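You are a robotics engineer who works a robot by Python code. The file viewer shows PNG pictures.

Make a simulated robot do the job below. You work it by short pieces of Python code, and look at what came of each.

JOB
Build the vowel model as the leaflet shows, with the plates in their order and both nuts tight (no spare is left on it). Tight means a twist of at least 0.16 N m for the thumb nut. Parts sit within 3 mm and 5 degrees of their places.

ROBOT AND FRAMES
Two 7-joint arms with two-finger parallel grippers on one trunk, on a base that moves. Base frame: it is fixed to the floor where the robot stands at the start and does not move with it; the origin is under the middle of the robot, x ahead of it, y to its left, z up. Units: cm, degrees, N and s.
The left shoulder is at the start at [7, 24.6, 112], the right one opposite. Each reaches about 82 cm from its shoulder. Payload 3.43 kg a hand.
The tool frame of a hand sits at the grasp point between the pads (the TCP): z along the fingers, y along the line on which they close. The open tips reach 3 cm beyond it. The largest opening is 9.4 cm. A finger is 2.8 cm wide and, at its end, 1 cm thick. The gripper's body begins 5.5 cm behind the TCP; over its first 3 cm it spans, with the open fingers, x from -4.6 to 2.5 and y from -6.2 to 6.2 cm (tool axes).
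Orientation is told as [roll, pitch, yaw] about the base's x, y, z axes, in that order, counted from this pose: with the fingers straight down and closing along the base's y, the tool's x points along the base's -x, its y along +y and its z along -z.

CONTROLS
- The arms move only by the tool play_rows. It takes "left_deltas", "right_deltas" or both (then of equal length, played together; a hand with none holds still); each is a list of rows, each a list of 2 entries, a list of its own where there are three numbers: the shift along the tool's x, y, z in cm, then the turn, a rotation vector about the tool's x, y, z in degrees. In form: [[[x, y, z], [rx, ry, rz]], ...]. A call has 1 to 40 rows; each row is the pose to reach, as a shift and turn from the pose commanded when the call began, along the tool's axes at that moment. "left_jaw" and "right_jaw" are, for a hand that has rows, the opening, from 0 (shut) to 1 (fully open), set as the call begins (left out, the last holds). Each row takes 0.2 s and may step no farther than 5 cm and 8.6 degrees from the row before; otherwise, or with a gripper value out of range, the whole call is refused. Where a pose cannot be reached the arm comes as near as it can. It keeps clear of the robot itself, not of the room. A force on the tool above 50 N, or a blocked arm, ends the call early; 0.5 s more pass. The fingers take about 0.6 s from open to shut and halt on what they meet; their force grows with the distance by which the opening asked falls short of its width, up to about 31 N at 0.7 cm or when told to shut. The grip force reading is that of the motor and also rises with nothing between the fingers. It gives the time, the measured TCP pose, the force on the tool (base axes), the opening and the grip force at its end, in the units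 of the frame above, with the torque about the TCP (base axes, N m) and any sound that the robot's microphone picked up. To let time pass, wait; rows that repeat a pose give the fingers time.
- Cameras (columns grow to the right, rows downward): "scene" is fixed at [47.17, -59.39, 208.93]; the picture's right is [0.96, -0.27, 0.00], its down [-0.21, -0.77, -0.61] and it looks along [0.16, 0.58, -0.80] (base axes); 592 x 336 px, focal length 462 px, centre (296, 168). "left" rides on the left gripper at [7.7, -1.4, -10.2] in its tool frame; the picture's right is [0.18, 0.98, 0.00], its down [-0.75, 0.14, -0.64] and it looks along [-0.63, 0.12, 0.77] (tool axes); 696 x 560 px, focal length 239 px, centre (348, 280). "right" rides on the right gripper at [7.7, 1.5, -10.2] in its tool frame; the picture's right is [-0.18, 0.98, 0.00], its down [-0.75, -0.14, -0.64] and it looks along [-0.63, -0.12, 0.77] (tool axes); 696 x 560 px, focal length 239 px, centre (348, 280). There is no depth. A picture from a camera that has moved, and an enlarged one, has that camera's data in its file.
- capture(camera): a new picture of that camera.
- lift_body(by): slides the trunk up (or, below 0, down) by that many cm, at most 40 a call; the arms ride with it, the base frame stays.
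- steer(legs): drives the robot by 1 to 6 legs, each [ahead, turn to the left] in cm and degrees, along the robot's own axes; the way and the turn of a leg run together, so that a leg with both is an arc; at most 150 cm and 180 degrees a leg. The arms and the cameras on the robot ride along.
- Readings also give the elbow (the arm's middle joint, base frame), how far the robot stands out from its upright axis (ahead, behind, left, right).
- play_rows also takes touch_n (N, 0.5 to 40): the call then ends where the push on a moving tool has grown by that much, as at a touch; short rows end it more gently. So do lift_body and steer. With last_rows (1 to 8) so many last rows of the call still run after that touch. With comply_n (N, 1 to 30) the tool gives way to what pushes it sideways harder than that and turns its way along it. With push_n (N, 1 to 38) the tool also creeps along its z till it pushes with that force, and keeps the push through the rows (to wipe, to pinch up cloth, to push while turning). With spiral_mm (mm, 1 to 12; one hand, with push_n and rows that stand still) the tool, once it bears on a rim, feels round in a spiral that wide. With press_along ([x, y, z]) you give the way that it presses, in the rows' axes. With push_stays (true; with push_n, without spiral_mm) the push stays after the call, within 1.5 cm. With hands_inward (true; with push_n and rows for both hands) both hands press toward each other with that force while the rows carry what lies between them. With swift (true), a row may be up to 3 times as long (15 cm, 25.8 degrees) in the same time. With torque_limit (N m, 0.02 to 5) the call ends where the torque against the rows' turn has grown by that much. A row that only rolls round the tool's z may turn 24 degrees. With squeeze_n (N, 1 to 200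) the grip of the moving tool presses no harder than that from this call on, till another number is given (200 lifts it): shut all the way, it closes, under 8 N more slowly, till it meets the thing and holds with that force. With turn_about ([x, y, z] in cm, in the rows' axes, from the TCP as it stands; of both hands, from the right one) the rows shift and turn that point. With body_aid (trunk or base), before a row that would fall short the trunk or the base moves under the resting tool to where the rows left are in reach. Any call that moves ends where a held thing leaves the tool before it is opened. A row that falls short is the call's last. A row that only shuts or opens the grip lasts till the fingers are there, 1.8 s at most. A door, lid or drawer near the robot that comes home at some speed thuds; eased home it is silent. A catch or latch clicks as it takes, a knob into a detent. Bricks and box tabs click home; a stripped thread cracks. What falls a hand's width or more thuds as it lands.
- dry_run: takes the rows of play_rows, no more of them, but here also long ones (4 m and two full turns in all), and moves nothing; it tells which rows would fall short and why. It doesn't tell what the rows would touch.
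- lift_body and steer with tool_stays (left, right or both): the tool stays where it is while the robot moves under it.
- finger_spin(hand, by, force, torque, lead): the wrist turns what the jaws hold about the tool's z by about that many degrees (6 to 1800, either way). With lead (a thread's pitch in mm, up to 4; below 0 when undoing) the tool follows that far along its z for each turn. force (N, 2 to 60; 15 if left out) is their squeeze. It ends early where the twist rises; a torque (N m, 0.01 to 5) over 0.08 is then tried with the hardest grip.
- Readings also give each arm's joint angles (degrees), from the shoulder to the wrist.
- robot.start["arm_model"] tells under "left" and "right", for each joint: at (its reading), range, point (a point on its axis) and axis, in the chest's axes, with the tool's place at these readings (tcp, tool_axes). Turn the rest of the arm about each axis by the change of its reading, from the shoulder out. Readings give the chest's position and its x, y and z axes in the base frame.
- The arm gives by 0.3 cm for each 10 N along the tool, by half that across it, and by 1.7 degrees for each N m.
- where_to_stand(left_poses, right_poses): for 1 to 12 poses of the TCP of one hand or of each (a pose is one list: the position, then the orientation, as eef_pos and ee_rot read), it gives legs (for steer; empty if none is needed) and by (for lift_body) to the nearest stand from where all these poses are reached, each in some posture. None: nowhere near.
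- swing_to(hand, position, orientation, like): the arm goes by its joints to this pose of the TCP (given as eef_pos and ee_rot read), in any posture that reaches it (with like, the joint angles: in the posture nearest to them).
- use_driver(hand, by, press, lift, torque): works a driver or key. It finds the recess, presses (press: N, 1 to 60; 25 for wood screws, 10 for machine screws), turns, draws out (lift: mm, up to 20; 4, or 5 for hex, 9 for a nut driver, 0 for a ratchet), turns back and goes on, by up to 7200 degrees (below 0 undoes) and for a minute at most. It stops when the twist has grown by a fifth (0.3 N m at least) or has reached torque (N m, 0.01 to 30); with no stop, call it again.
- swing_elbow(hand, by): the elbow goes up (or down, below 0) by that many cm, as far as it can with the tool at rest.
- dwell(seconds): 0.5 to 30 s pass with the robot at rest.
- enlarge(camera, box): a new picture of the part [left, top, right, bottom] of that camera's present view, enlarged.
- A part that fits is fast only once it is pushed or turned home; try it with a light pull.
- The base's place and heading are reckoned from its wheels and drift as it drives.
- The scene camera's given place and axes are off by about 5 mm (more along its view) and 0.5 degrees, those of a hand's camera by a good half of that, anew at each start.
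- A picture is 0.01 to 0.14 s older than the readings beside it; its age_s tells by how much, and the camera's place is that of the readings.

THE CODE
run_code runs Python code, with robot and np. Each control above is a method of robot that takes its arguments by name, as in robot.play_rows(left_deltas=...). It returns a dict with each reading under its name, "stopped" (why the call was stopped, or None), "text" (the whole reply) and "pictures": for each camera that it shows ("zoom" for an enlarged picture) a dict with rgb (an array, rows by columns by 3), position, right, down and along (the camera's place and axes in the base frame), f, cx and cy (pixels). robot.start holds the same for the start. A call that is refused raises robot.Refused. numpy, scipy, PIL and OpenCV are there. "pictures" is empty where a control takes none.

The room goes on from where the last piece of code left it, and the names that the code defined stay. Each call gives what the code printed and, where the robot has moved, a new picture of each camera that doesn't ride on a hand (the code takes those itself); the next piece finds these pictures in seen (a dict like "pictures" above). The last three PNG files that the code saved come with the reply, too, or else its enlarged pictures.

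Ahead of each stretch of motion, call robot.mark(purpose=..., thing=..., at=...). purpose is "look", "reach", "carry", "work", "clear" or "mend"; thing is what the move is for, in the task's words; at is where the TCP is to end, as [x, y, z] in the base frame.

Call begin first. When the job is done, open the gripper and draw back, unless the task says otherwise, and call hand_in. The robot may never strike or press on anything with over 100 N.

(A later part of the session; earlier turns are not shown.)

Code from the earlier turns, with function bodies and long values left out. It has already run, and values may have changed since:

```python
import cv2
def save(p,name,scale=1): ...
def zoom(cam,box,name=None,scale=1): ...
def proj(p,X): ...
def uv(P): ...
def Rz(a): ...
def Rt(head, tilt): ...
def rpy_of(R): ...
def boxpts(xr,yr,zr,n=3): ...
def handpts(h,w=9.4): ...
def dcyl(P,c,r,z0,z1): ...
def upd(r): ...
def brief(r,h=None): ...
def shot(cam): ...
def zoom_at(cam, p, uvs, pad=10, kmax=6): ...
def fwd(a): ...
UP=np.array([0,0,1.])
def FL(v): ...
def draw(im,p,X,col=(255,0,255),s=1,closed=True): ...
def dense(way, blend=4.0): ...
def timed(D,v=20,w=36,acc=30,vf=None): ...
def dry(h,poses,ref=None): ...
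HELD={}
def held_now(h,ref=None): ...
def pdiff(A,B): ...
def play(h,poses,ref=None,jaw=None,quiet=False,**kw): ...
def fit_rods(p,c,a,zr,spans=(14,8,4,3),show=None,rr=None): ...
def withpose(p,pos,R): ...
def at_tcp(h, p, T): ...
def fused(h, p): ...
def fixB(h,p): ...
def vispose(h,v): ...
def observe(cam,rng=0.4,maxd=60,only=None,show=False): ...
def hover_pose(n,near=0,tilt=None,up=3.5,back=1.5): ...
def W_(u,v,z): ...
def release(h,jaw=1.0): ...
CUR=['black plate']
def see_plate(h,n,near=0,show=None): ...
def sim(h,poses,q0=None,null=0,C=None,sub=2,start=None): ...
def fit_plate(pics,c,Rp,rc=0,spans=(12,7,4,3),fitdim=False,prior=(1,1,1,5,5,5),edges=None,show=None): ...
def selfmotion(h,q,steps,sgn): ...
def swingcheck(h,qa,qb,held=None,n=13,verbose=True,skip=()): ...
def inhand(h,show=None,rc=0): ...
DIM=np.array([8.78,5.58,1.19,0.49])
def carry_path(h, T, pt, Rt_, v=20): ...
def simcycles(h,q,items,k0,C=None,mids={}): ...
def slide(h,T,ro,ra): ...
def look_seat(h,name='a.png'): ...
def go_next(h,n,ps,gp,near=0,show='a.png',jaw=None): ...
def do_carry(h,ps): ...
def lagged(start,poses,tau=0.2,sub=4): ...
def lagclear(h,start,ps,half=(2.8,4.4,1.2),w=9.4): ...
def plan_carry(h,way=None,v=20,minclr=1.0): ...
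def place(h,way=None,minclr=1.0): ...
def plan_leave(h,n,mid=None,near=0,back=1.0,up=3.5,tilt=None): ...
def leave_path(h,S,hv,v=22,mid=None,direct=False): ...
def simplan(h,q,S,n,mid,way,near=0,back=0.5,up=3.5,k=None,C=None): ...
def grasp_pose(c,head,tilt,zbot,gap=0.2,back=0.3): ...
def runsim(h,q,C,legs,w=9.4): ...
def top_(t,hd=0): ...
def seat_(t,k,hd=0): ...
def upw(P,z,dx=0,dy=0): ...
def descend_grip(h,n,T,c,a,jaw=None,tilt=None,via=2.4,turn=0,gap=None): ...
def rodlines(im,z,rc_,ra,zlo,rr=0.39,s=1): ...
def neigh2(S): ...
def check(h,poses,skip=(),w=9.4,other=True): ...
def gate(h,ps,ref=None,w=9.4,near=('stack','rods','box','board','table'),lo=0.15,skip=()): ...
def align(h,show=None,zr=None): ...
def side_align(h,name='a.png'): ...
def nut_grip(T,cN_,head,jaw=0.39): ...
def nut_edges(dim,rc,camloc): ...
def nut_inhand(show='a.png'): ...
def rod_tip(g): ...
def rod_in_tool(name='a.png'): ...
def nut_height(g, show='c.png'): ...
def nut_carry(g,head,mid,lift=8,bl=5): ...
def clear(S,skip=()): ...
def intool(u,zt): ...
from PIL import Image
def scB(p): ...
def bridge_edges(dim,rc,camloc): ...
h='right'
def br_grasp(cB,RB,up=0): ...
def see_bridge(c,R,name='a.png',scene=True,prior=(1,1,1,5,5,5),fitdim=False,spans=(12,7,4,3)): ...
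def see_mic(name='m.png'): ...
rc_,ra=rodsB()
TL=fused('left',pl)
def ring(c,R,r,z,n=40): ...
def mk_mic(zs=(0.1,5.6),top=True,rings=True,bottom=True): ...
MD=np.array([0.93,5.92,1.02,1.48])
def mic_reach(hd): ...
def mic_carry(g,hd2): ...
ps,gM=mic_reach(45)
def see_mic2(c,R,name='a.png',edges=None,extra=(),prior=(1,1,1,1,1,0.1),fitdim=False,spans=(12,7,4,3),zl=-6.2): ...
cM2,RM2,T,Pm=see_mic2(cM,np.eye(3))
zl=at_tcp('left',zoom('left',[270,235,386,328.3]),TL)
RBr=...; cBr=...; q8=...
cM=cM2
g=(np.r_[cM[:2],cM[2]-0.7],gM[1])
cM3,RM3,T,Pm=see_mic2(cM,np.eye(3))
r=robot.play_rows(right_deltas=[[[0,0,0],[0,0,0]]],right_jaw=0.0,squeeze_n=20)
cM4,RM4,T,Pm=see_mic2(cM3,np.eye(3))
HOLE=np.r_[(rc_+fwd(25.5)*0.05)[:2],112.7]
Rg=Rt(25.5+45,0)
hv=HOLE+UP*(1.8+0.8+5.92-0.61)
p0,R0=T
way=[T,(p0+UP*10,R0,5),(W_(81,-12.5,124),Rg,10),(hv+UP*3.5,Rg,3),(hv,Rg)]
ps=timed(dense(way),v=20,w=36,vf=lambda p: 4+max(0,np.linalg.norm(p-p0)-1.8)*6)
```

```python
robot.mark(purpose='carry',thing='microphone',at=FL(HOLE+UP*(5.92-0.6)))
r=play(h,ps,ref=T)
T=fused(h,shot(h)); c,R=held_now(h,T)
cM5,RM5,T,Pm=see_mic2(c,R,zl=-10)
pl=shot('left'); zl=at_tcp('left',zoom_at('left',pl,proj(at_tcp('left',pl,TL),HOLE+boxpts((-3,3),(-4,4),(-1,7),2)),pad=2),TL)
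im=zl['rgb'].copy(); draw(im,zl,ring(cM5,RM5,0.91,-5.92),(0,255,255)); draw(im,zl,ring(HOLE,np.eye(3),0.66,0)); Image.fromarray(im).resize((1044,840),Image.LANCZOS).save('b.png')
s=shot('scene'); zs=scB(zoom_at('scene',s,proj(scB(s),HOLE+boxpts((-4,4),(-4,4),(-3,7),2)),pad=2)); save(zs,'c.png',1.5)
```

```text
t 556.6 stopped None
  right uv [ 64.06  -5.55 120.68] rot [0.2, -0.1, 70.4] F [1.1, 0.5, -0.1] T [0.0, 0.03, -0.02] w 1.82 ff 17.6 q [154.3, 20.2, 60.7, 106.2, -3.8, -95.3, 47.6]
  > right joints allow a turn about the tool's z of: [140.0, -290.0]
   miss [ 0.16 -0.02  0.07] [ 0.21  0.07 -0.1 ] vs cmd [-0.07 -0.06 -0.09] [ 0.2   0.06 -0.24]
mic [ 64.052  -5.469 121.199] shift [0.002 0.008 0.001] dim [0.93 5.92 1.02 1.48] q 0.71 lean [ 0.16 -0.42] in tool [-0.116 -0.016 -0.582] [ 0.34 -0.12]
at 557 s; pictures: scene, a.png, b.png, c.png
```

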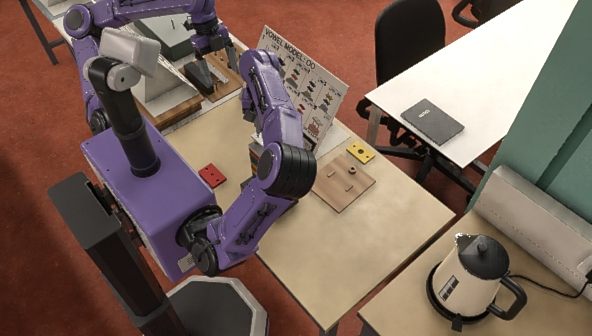

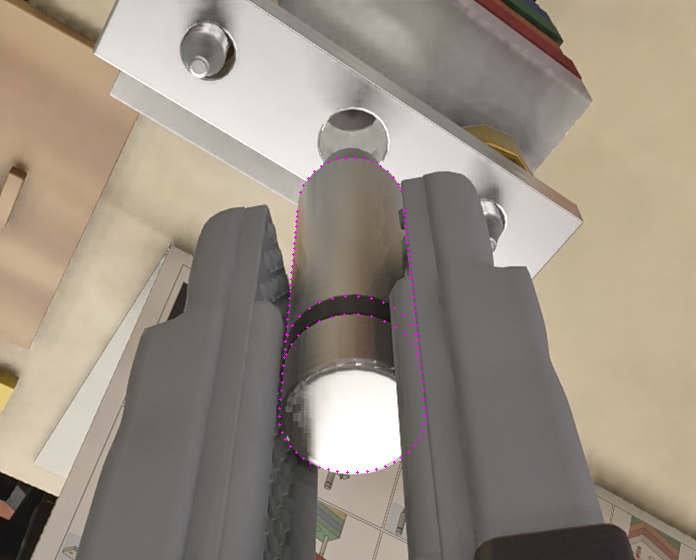

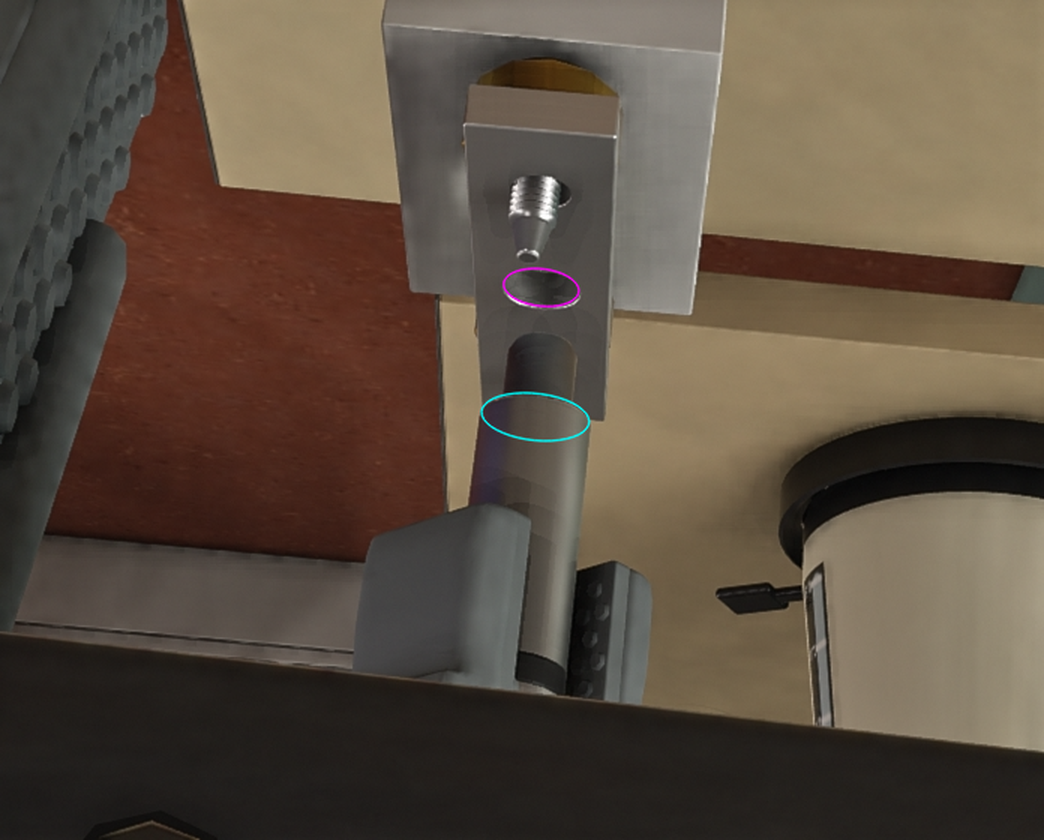

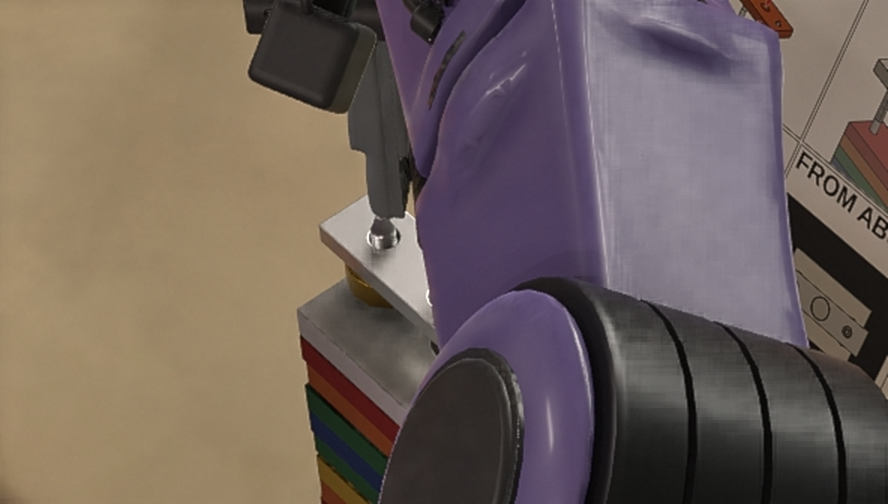

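```python
ph=shot(h)
zb=at_tcp(h,zoom_at(h,ph,proj(at_tcp(h,ph,T),HOLE+boxpts((-5.1,5.1),(-1.3,1.3),(0,0.1),2)@Rz(ra+90).T),pad=4),T)
cb1,Rb1,_,qb=fit_plate([zb],HOLE,Rz(ra+90),edges=bridge_edges,prior=(1,1,1,0.3,0.3,1),show='a.png',spans=(7,4,3)); print('right cam bridge',uv(cb1),qb)
cb2,Rb2,_,qb=fit_plate([zb,zl],HOLE,Rz(ra+90),edges=bridge_edges,prior=(1,1,1,0.3,0.3,1),spans=(7,4,3)); print('both',uv(cb2),qb)
zr6=at_tcp(h,zoom_at(h,ph,proj(at_tcp(h,ph,T),HOLE+boxpts((-0.9,0.9),(-0.9,0.9),(0,2.6),2)),pad=2,kmax=10),T)
zl6=at_tcp('left',zoom_at('left',pl,proj(at_tcp('left',pl,TL),HOLE+boxpts((-0.9,0.9),(-0.9,0.9),(0,3.5),2)),pad=2,kmax=14),TL)
for nm,z,cb in (('b.png',zr6,cb1),('c.png',zl6,cb2)):
    im=(np.clip(z['rgb']/(220. if nm=='b.png' else 140.),0,1)**0.8*255).astype(np.uint8); im=cv2.resize(im,None,fx=1.5,fy=1.5,interpolation=cv2.INTER_CUBIC)
    for X,col in ((ring(cM5,RM5,0.91,-5.92),(0,255,255)),(ring(cM5,RM5,0.6,-5.92-1.4),(0,255,0)),(ring(cb,np.eye(3),0.66,0),(255,0,255))):
        for u in proj(z,X): cv2.circle(im,(int((u[0]+0.5)*1.5),int((u[1]+0.5)*1.5)),1,col,-1)
    Image.fromarray(im).save(nm)
```

```text
right cam bridge [ 63.948  -5.424 112.611] 0.6052631578947368
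both [ 63.906  -5.454 112.756] 0.5526315789473685
at 557 s; pictures: a.png, b.png, c.png
```

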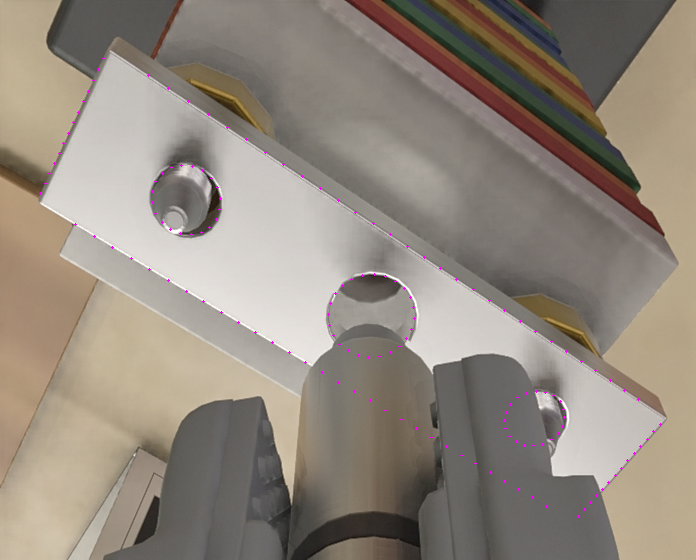

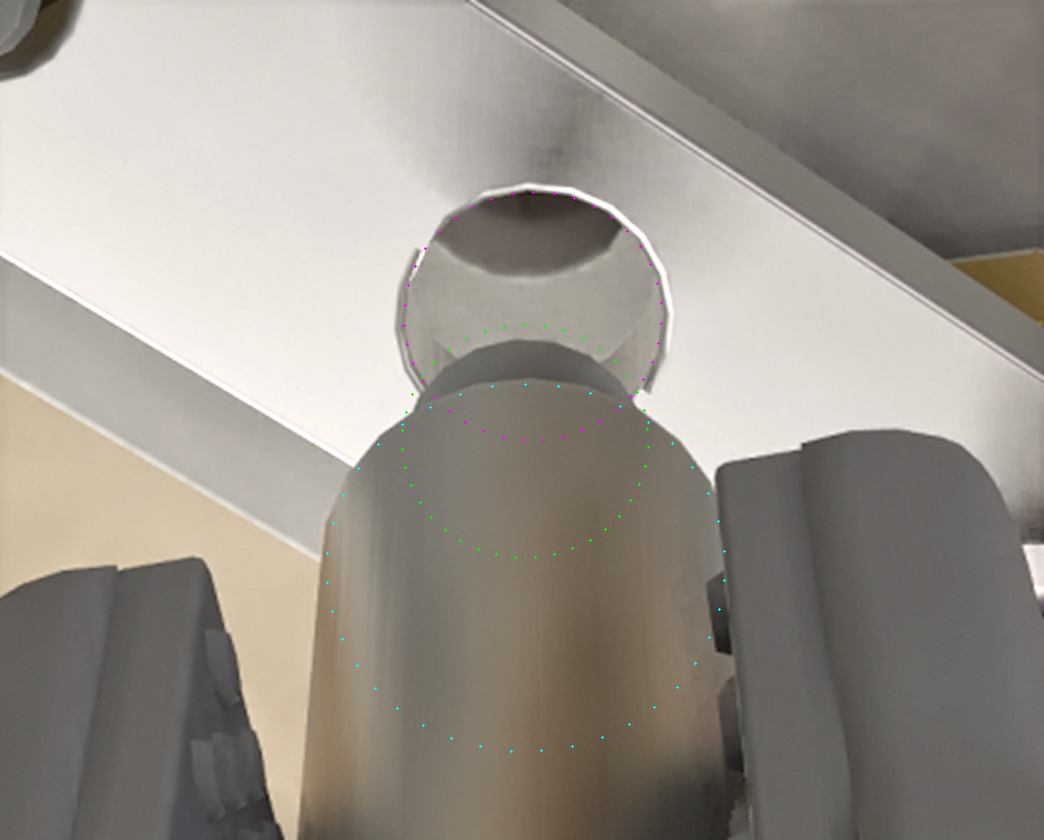

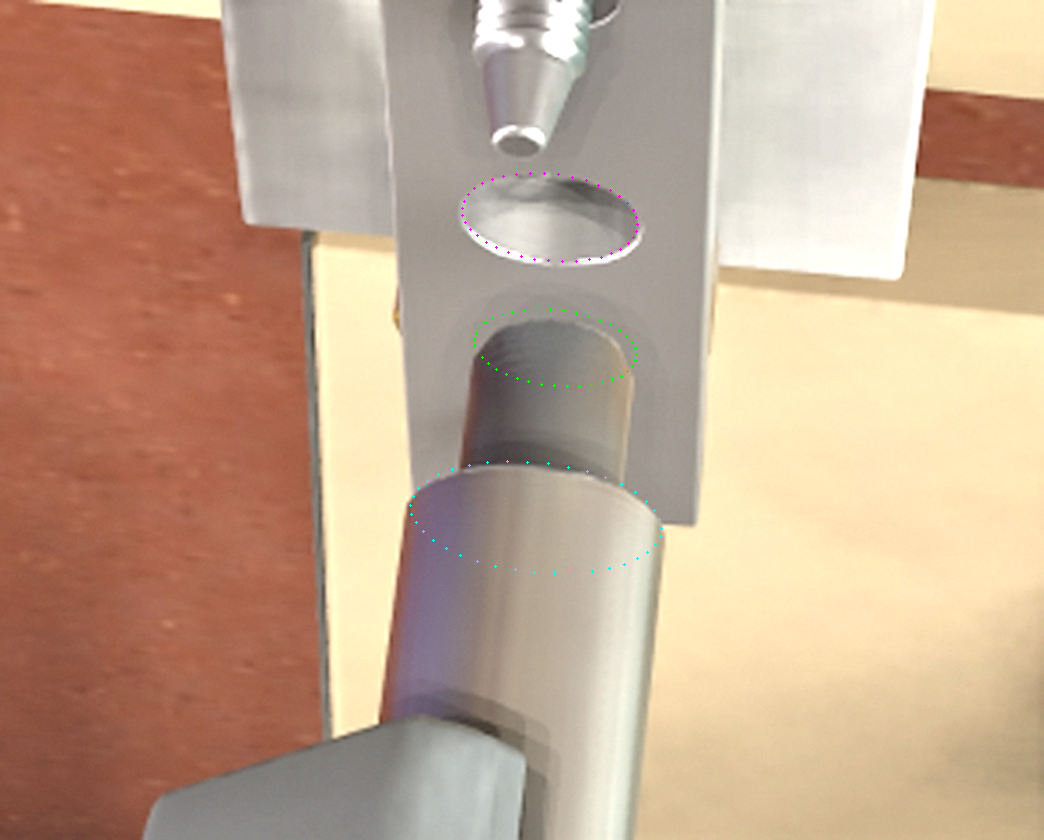

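```python
def stub_view(tag=''):
    global T,cM5,RM5
    ph=shot(h); T=fused(h,ph); c,R=held_now(h,T); pl=shot('left')
    zb=at_tcp(h,zoom_at(h,ph,proj(at_tcp(h,ph,T),HOLE+boxpts((-5.1,5.1),(-1.3,1.3),(0,0.1),2)@Rz(ra+90).T),pad=4),T)
    cb,Rb,_,qb=fit_plate([zb],HOLE,Rz(ra+90),edges=bridge_edges,prior=(1,1,0.1,0.3,0.3,1),spans=(7,4,3))
    tip=c+R@[0,0,-7.4]; print('tip',uv(tip),'hole (right cam)',uv(cb),round(qb,2))
    zr6=at_tcp(h,zoom_at(h,ph,proj(at_tcp(h,ph,T),HOLE+boxpts((-1.1,1.1),(-1.1,1.1),(0,2.0),2)),pad=2,kmax=10),T)
    zl6=at_tcp('left',zoom_at('left',pl,proj(at_tcp('left',pl,TL),HOLE+boxpts((-0.9,0.9),(-0.9,0.9),(0,3.0),2)),pad=2,kmax=14),TL)
    for nm,z,cc in (('b.png',zr6,cb),('c.png',zl6,cb2)):
        im=(np.clip(z['rgb']/(220. if nm=='b.png' else 140.),0,1)**0.8*255).astype(np.uint8); im=cv2.resize(im,None,fx=1.5,fy=1.5,interpolation=cv2.INTER_CUBIC)
        for X,col in ((ring(c,R,0.91,-5.92),(0,255,255)),(ring(c,R,0.6,-5.92-1.25),(0,255,0)),(ring(cc,np.eye(3),0.66,0),(255,0,255))):
            for u in proj(z,X): cv2.circle(im,(int((u[0]+0.5)*1.5),int((u[1]+0.5)*1.5)),1,col,-1)
        Image.fromarray(im).save(nm)
    return tip,cb
HELD[h]=((cM5-T[0])@T[1],T[1].T@RM5)
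d=fwd(25.5)*-0.11+fwd(115.5)*-0.01-UP*0.8
ps=[(T[0]+d*s,T[1]) for s in (0.5,1.0)]
r=play(h,ps,ref=T,touch_n=3)
tip,cb=stub_view()
```

```text
t 557.4 stopped None
  right uv [ 63.87  -5.59 120.03] rot [0.2, 0.0, 70.4] F [-0.3, -0.6, 0.2] T [0.01, 0.0, -0.04] w 1.82 ff 17.6 q [154.1, 20.3, 60.5, 107.5, -4.8, -93.8, 47.4]
  > right joints allow a turn about the tool's z of: [140.0, -290.0]
   miss [ 0.03 -0.04  0.21] [ 0.02  0.02 -0.02] vs cmd [-0.15 -0.1   0.06] [ 0.13  0.13 -0.24]
tip [ 63.865  -5.412 113.084] hole (right cam) [ 63.939  -5.419 112.666] 0.57
at 557 s; pictures: scene, b.png, c.png
```

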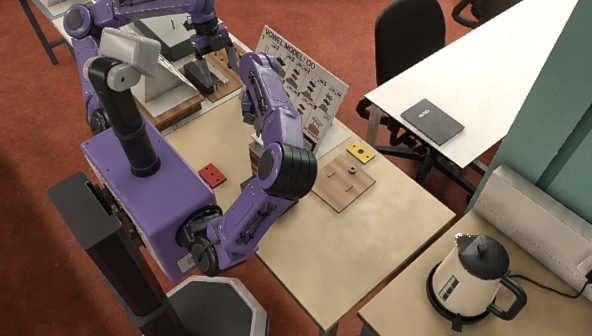

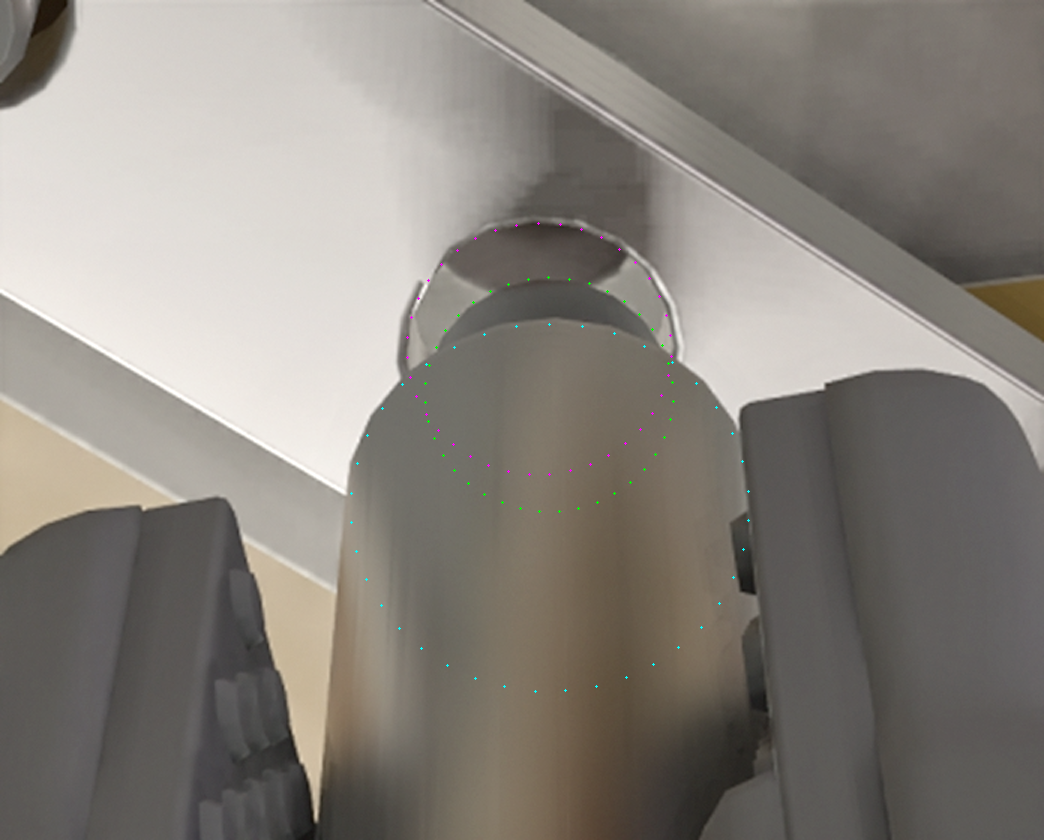

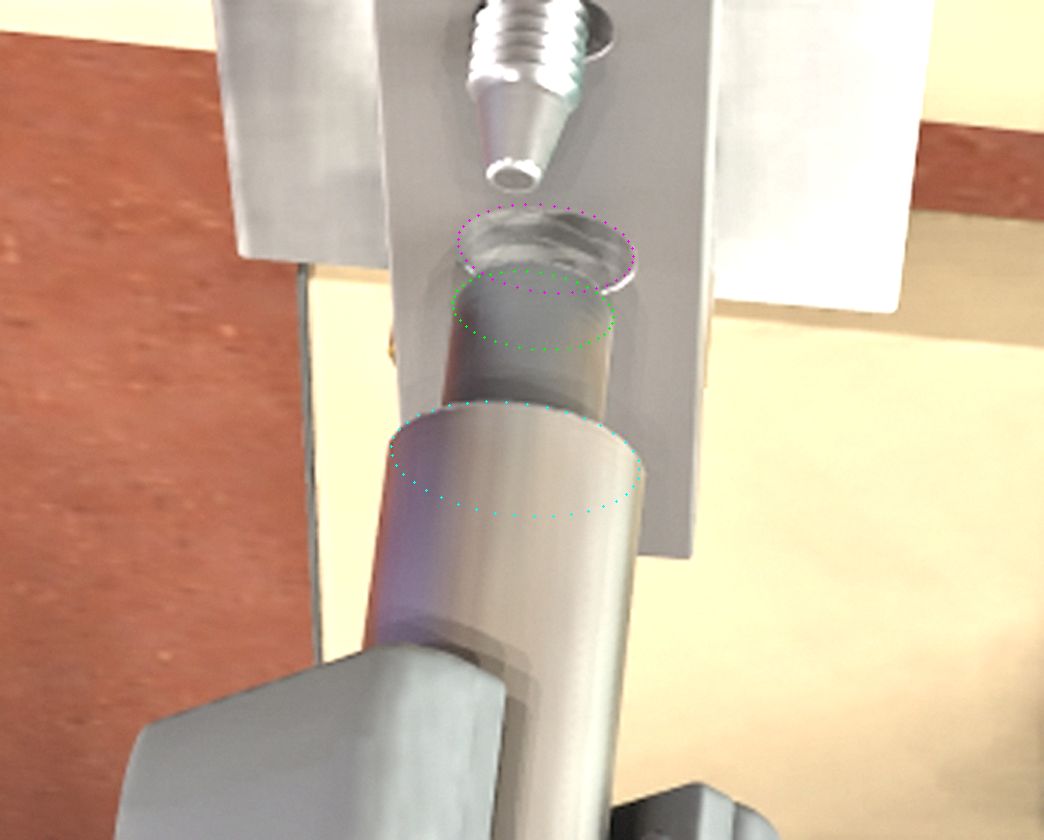

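```python
c,R=held_now(h,T); dz=(c[2]-5.92)-112.7; print(dz)
lat=fwd(25.5)*0.04+fwd(115.5)*-0.01
ps=[(T[0]+lat-UP*s,T[1]) for s in np.linspace(0,dz+0.3,9)[1:]]
r=play(h,ps,ref=T,touch_n=4)
tip,cb=stub_view()
c,R=held_now(h,T); print('shoulder z',c[2]-5.92)
```

```text
1.863605504207456
t 559.6 stopped stopped in row 8 (right hand): the force on the tool changed by as much as was asked; the commanded pose now lies on the row's line, as far along as the tool got
  right uv [ 63.92  -5.5  118.15] rot [0.2, 0.0, 70.4] F [0.5, 0.0, 0.6] T [0.02, -0.02, -0.01] w 1.82 ff 17.4 q [153.3, 20.2, 59.6, 109.4, -7.3, -90.5, 46.7]
  > right joints allow a turn about the tool's z of: [140.0, -290.0]
  > stopped in row 8 (right hand): the force on the tool changed by as much as was asked; the commanded pose now lies on the row's line, as far along as the tool got
   miss [0.11 0.05 0.41] [ 0.03  0.01 -0.04] vs cmd [0. 0. 0.] [-0. -0. -0.]
tip [ 63.99   -5.401 111.325] hole (right cam) [ 63.998  -5.471 112.709] 0.43
shoulder z 112.80478882508426
at 560 s; pictures: scene, b.png, c.png
```

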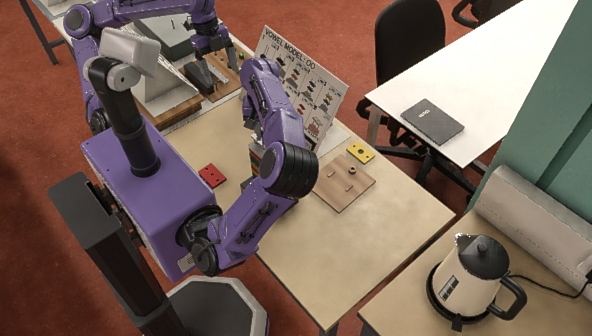

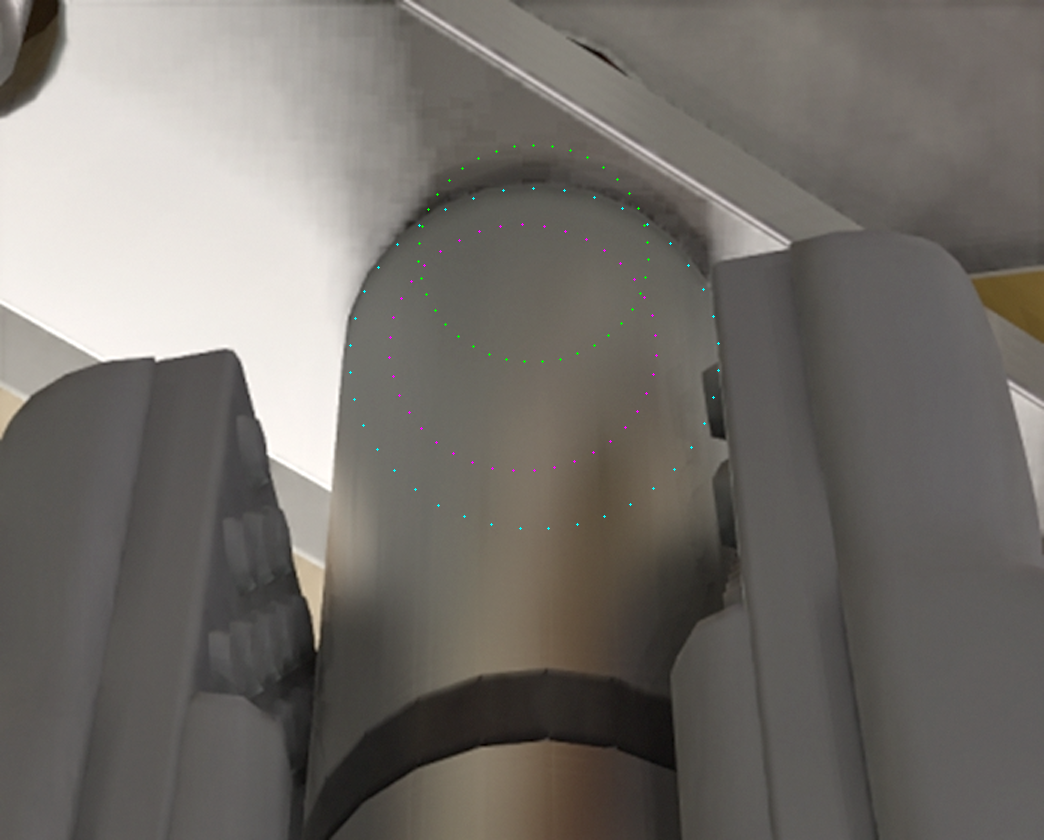

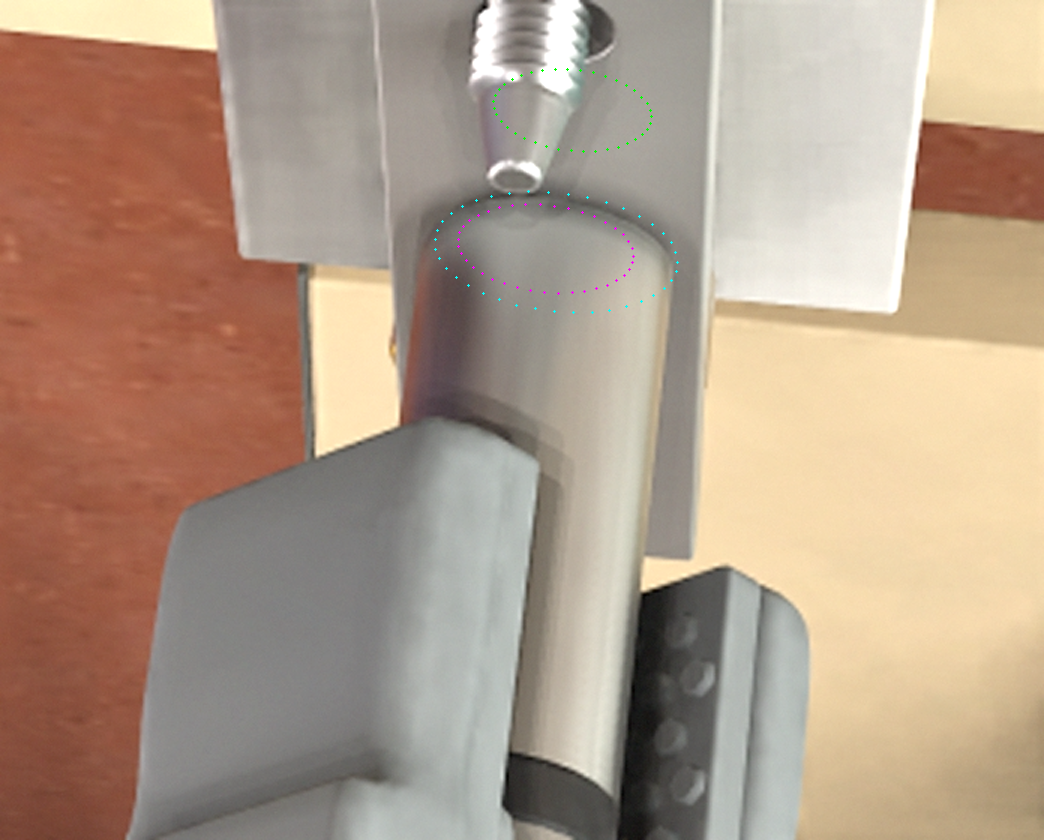

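```python
HM=HELD.pop(h); p0,R0=T
for e,hd,tl in ((W_(56,-24,122),62,22),(W_(60,-26,122),70,22),(W_(62,-26,123),75,20)):
    way=[T,(p0+UP*8,R0,3),(e,Rt(25.5+hd,tl))]
    ps=timed(dense(way),v=18,w=36)
    Q,E=sim(h,ps); print(np.round(Q[-1]),E.max()); check(h,ps,w=4.4)
    # distance of the hand to the microphone in its place
    mc=uv(HOLE)[:2]; H=handpts(h,4.4); print('mic',min(dcyl(uv(p+H@R.T),mc,0.93,112,118.7).min() for p,R in lagged(T,ps)).round(2))
    z=at_tcp(h,ph,ps[-1]); print(proj(z,np.array([HOLE+UP*6,np.r_[HOLE[:2],85]])).round())
HELD[h]=HM
```

```text
[ 169.   83.   59.  138.  -10. -112.   37.] 0.004608232696914742
  check right 11 rows {'rods': 1.9, 'stack': 5.2} other arm 14.9 margin 1 err 0.0
mic 1.25
[[386. 321.]
 [361. 157.]]
[ 164.   81.   57.  130.  -12. -112.   22.] 0.002856301016851945
  check right 11 rows {'rods': 1.9, 'stack': 5.2} other arm 14.9 margin 6 err 0.0
mic 1.24
[[399. 321.]
 [370. 158.]]
[ 160.   75.   59.  124.  -10. -113.   15.] 0.002147735534359289
  check right 11 rows {'rods': 1.9, 'stack': 5.2} other arm 14.9 margin 10 err 0.0
mic 1.23
[[400. 318.]
 [371. 161.]]
at 560 s; pictures: none, as the robot has not moved
```

```python
e=W_(66,-27,122)
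robot.mark(purpose='clear',thing='microphone',at=FL(e))
r=robot.play_rows(right_deltas=[[[0,0,0],[0,0,0]]],right_jaw=4.6/9.4); upd(r); HELD.pop(h,None); print(r['right_gripper_width'],r['right_force'])
T=fused(h,shot(h)); p0,R0=T
ps=timed(dense([T,(p0+UP*8,R0,3),(e,Rt(25.5+80,21))]),v=18,w=36)
assert gate(h,ps,ref=T,w=4.6)
r=play(h,ps,ref=T)
ph=shot(h); T=fused(h,ph); pl=shot('left'); s=shot('scene')
top=HOLE+boxpts((-5,5),(-5,5),(-4,6.5),2); allb=HOLE+boxpts((-5,5),(-5,5),(-28,6.5),2)
zR=at_tcp(h,zoom_at(h,ph,proj(at_tcp(h,ph,T),allb),pad=2),T); Image.fromarray(np.rot90(zR['rgb'],2).copy()).resize((1044,840),Image.LANCZOS).save('a.png')
zL=at_tcp('left',zoom_at('left',pl,proj(at_tcp('left',pl,TL),allb),pad=2),TL); Image.fromarray(np.rot90(zL['rgb'],2).copy()).resize((1044,840),Image.LANCZOS).save('b.png')
zS=scB(zoom_at('scene',s,proj(scB(s),allb),pad=2)); save(zS,'c.png',2)
```

```text
4.61 [0.4, -0.6, -0.9]
  check right 11 rows {'rods': 1.9, 'stack': 5.2} other arm 14.9 margin 13 err 0.0
  lagged {'rods': 1.4, 'stack': 4.7}
  gate True every row is in reach
t 562.9 stopped None
  right uv [ 65.86 -27.07 122.19] rot [-0.2, -21.3, 105.5] F [0.9, -1.0, 0.5] T [0.0, -0.01, 0.02] w 4.61 ff 0.1 q [149.5, 73.3, 63.3, 117.7, -13.0, -111.8, 4.3]
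  > right joints allow a turn about the tool's z of: [170.0, -190.0]
   miss [-0.14 -0.07  0.19] [ 0.26 -0.24 -0.07] vs cmd [-0.15 -0.09  0.19] [ 0.22 -0.28 -0.03]
at 563 s; pictures: scene, a.png, b.png, c.png
```

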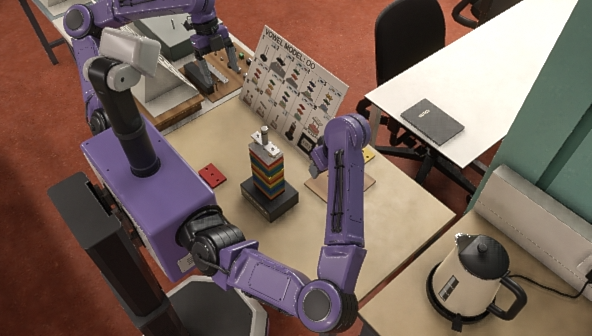

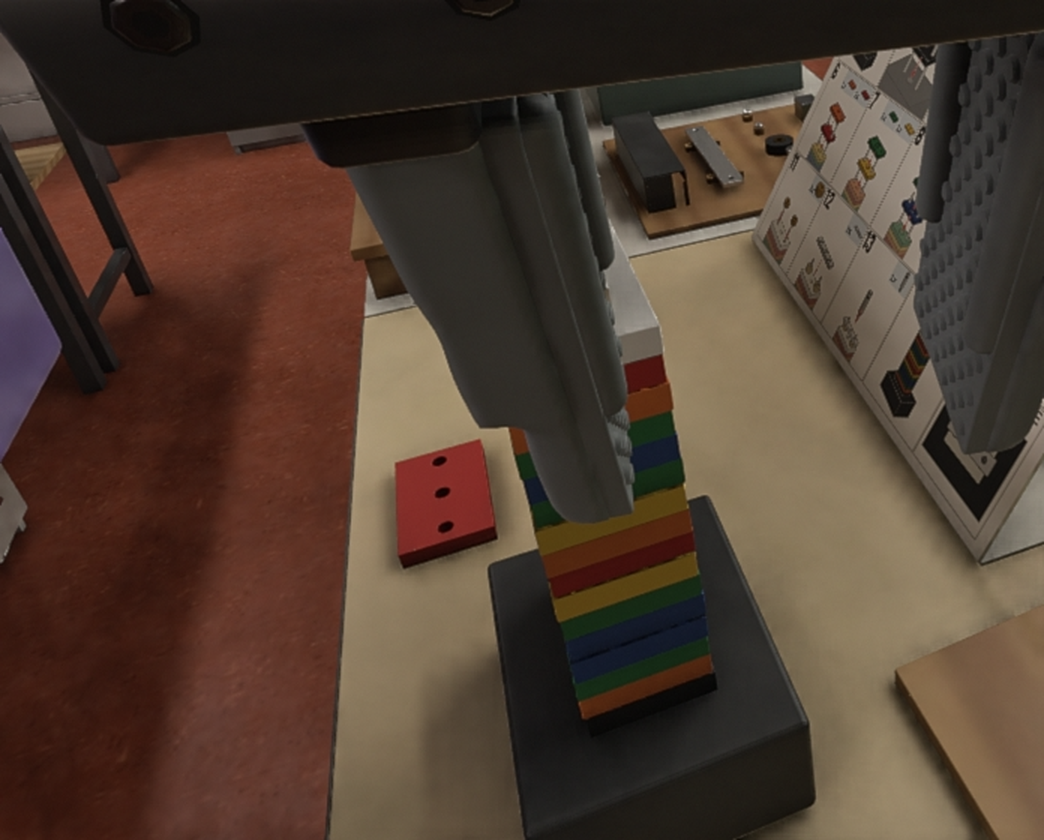

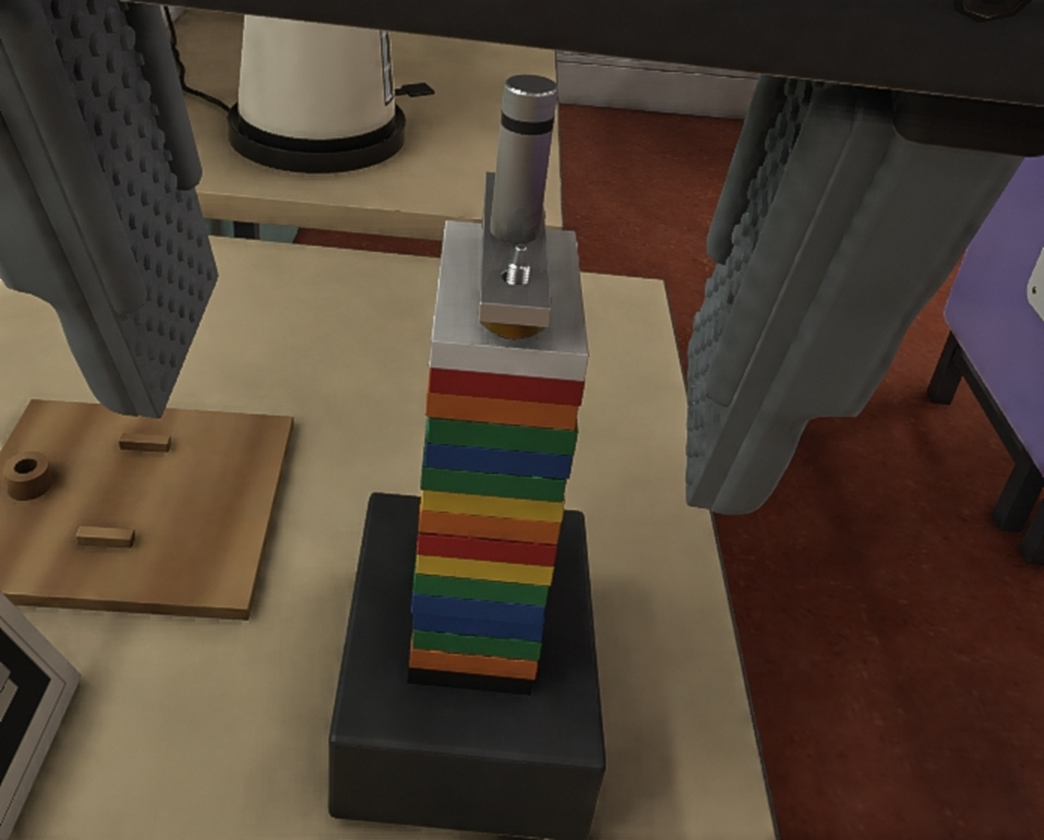

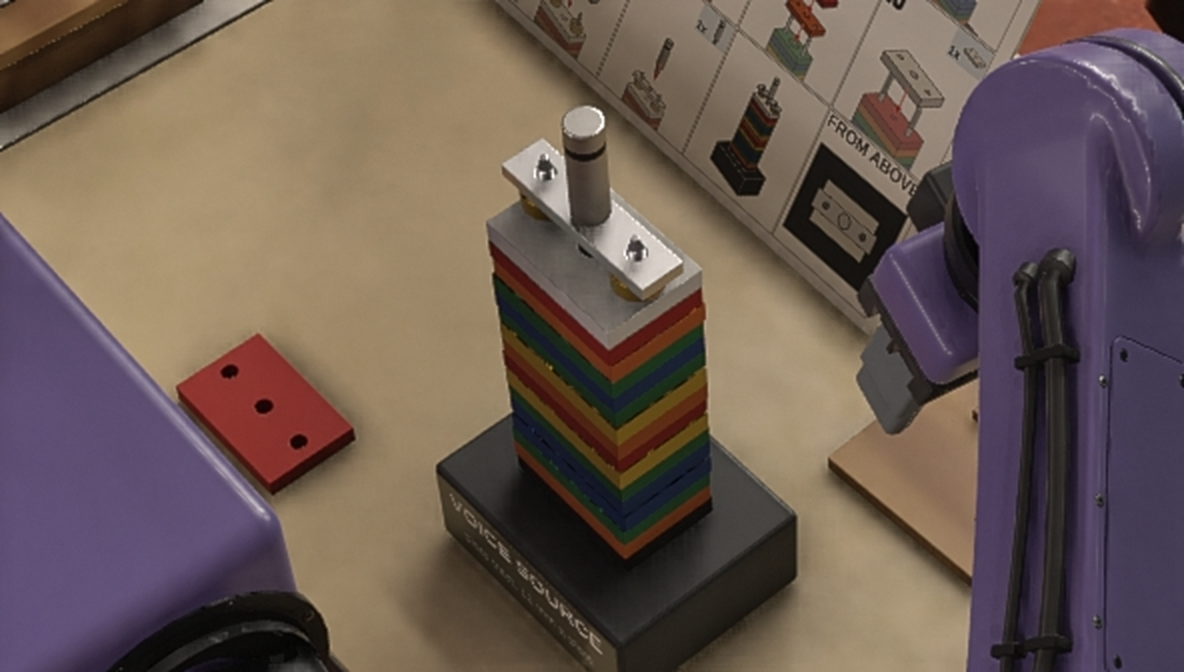

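```python
tp=HOLE+boxpts((-3,3),(-3,3),(-2,6.5),2)
zL=at_tcp('left',zoom_at('left',pl,proj(at_tcp('left',pl,TL),tp),pad=2),TL); zS=scB(zoom_at('scene',s,proj(scB(s),tp),pad=2))
c,R,_,q=fit_plate([zL,zS],HOLE+UP*5.95,np.eye(3),edges=mk_mic(),prior=(1,1,1,3,3,0.1)); print('mic top',uv(c),'lean',np.degrees(R[:2,2]).round(2),q,'rod centre',uv(rc_))
c,R,_,q=fit_plate([zL,zS],HOLE,Rz(ra+90),edges=bridge_edges,prior=(1,1,1,3,3,3),spans=(7,4,3)); print('bridge',uv(c),np.degrees(np.arctan2(R[1,0],R[0,0]))-25.5,np.degrees(np.arcsin(R[2,:2])).round(2),q)
a=zoom('scene',[232,20,352,88]); b=zoom('scene',[232,88,352,156])
Image.fromarray(np.vstack([a['rgb'],b['rgb']])).resize((1332,1512),Image.LANCZOS).save('a.png')
Image.fromarray(np.vstack([robot.start['pictures']['scene']['rgb'],s['rgb']])).resize((1184,1344),Image.LANCZOS).save('b.png')
```

```text
mic top [ 63.924  -5.505 118.709] lean [ 0.13 -0.41] 0.74609375 rod centre [ 63.851  -5.525 113.874]
bridge [ 63.914  -5.53  112.747] 91.03013351868884 [-0.04 -1.31] 0.5855263157894737
at 563 s; pictures: a.png, b.png
```

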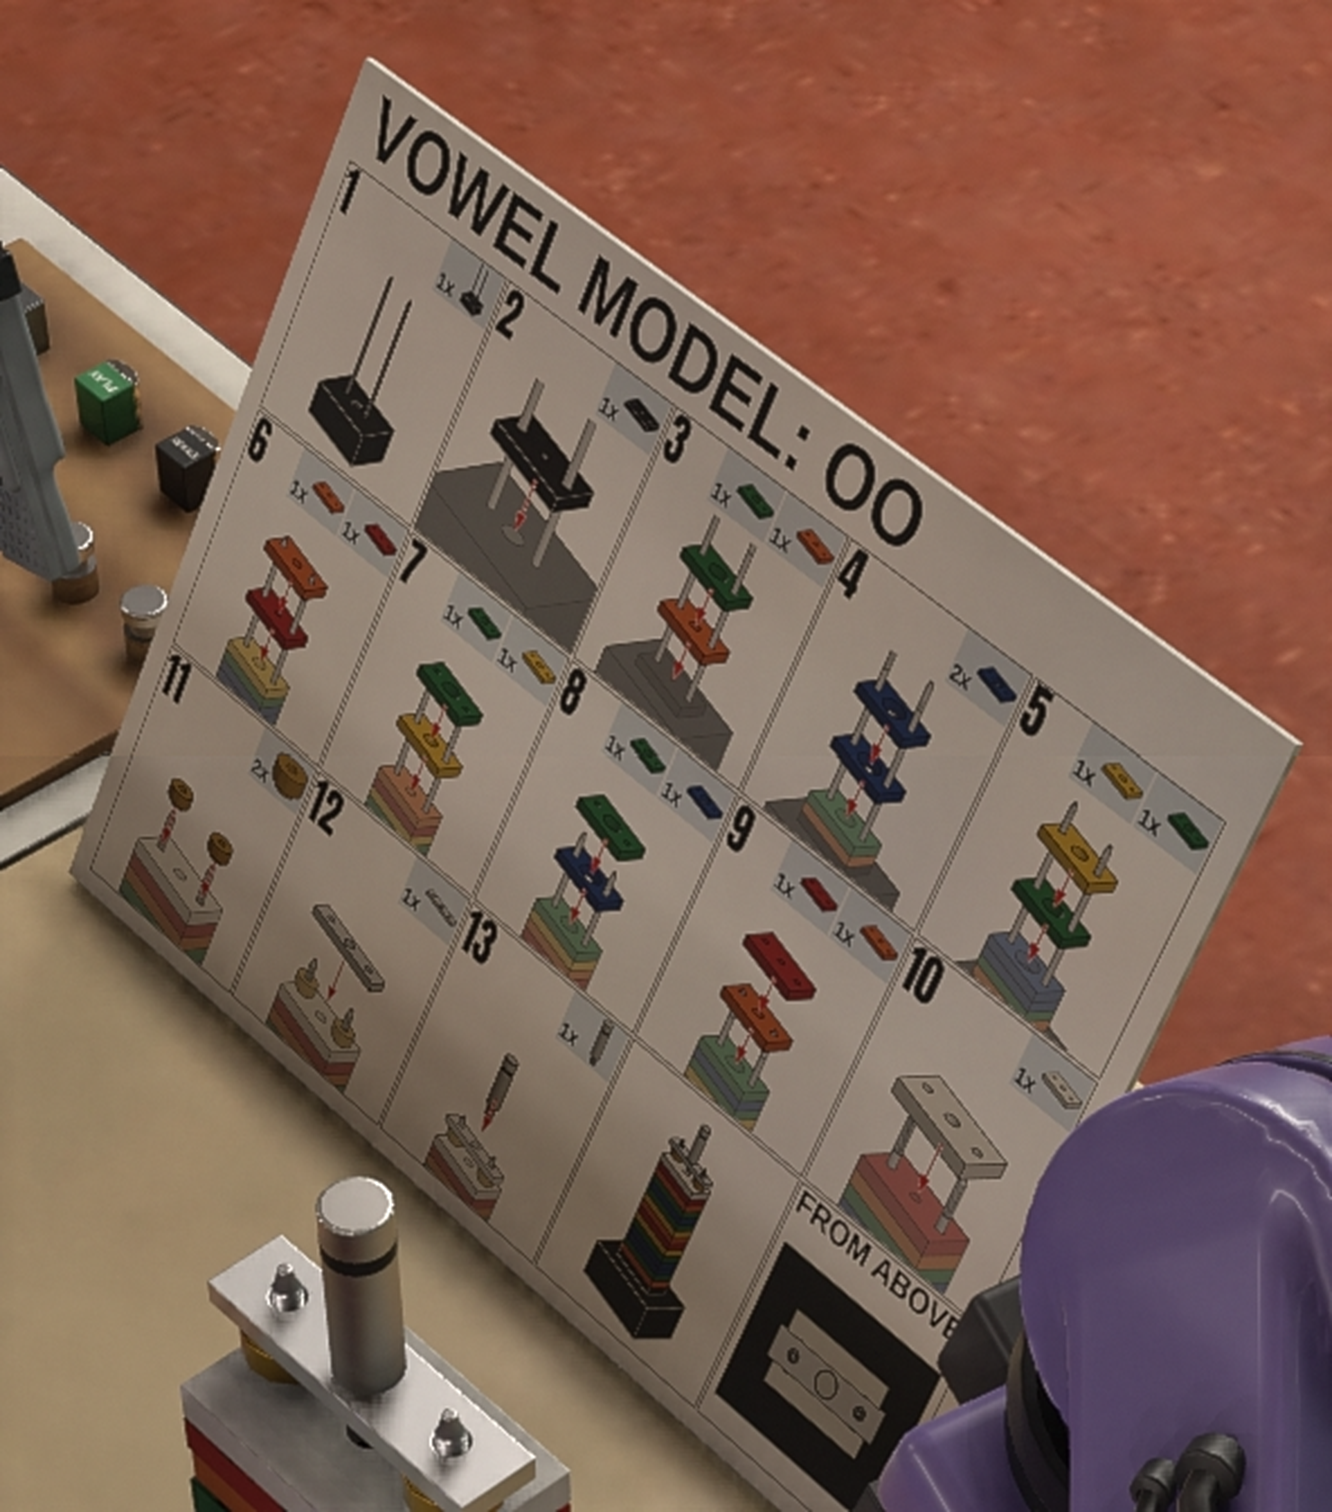

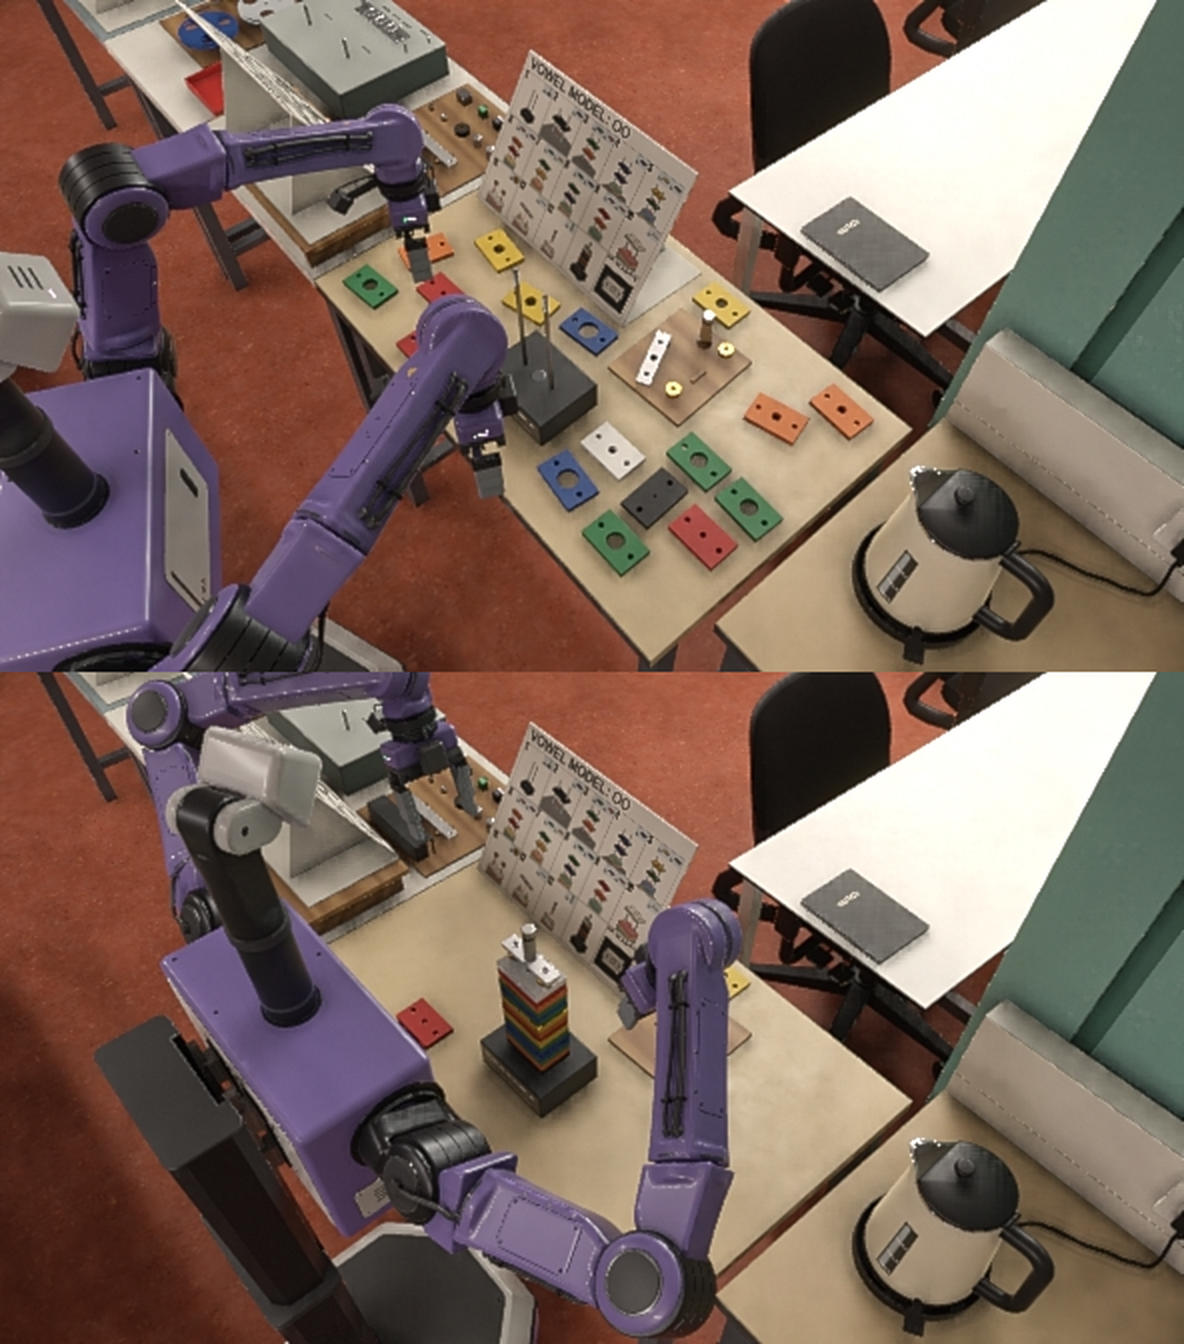

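Request:
hand_in()

```text
Handed in.
```

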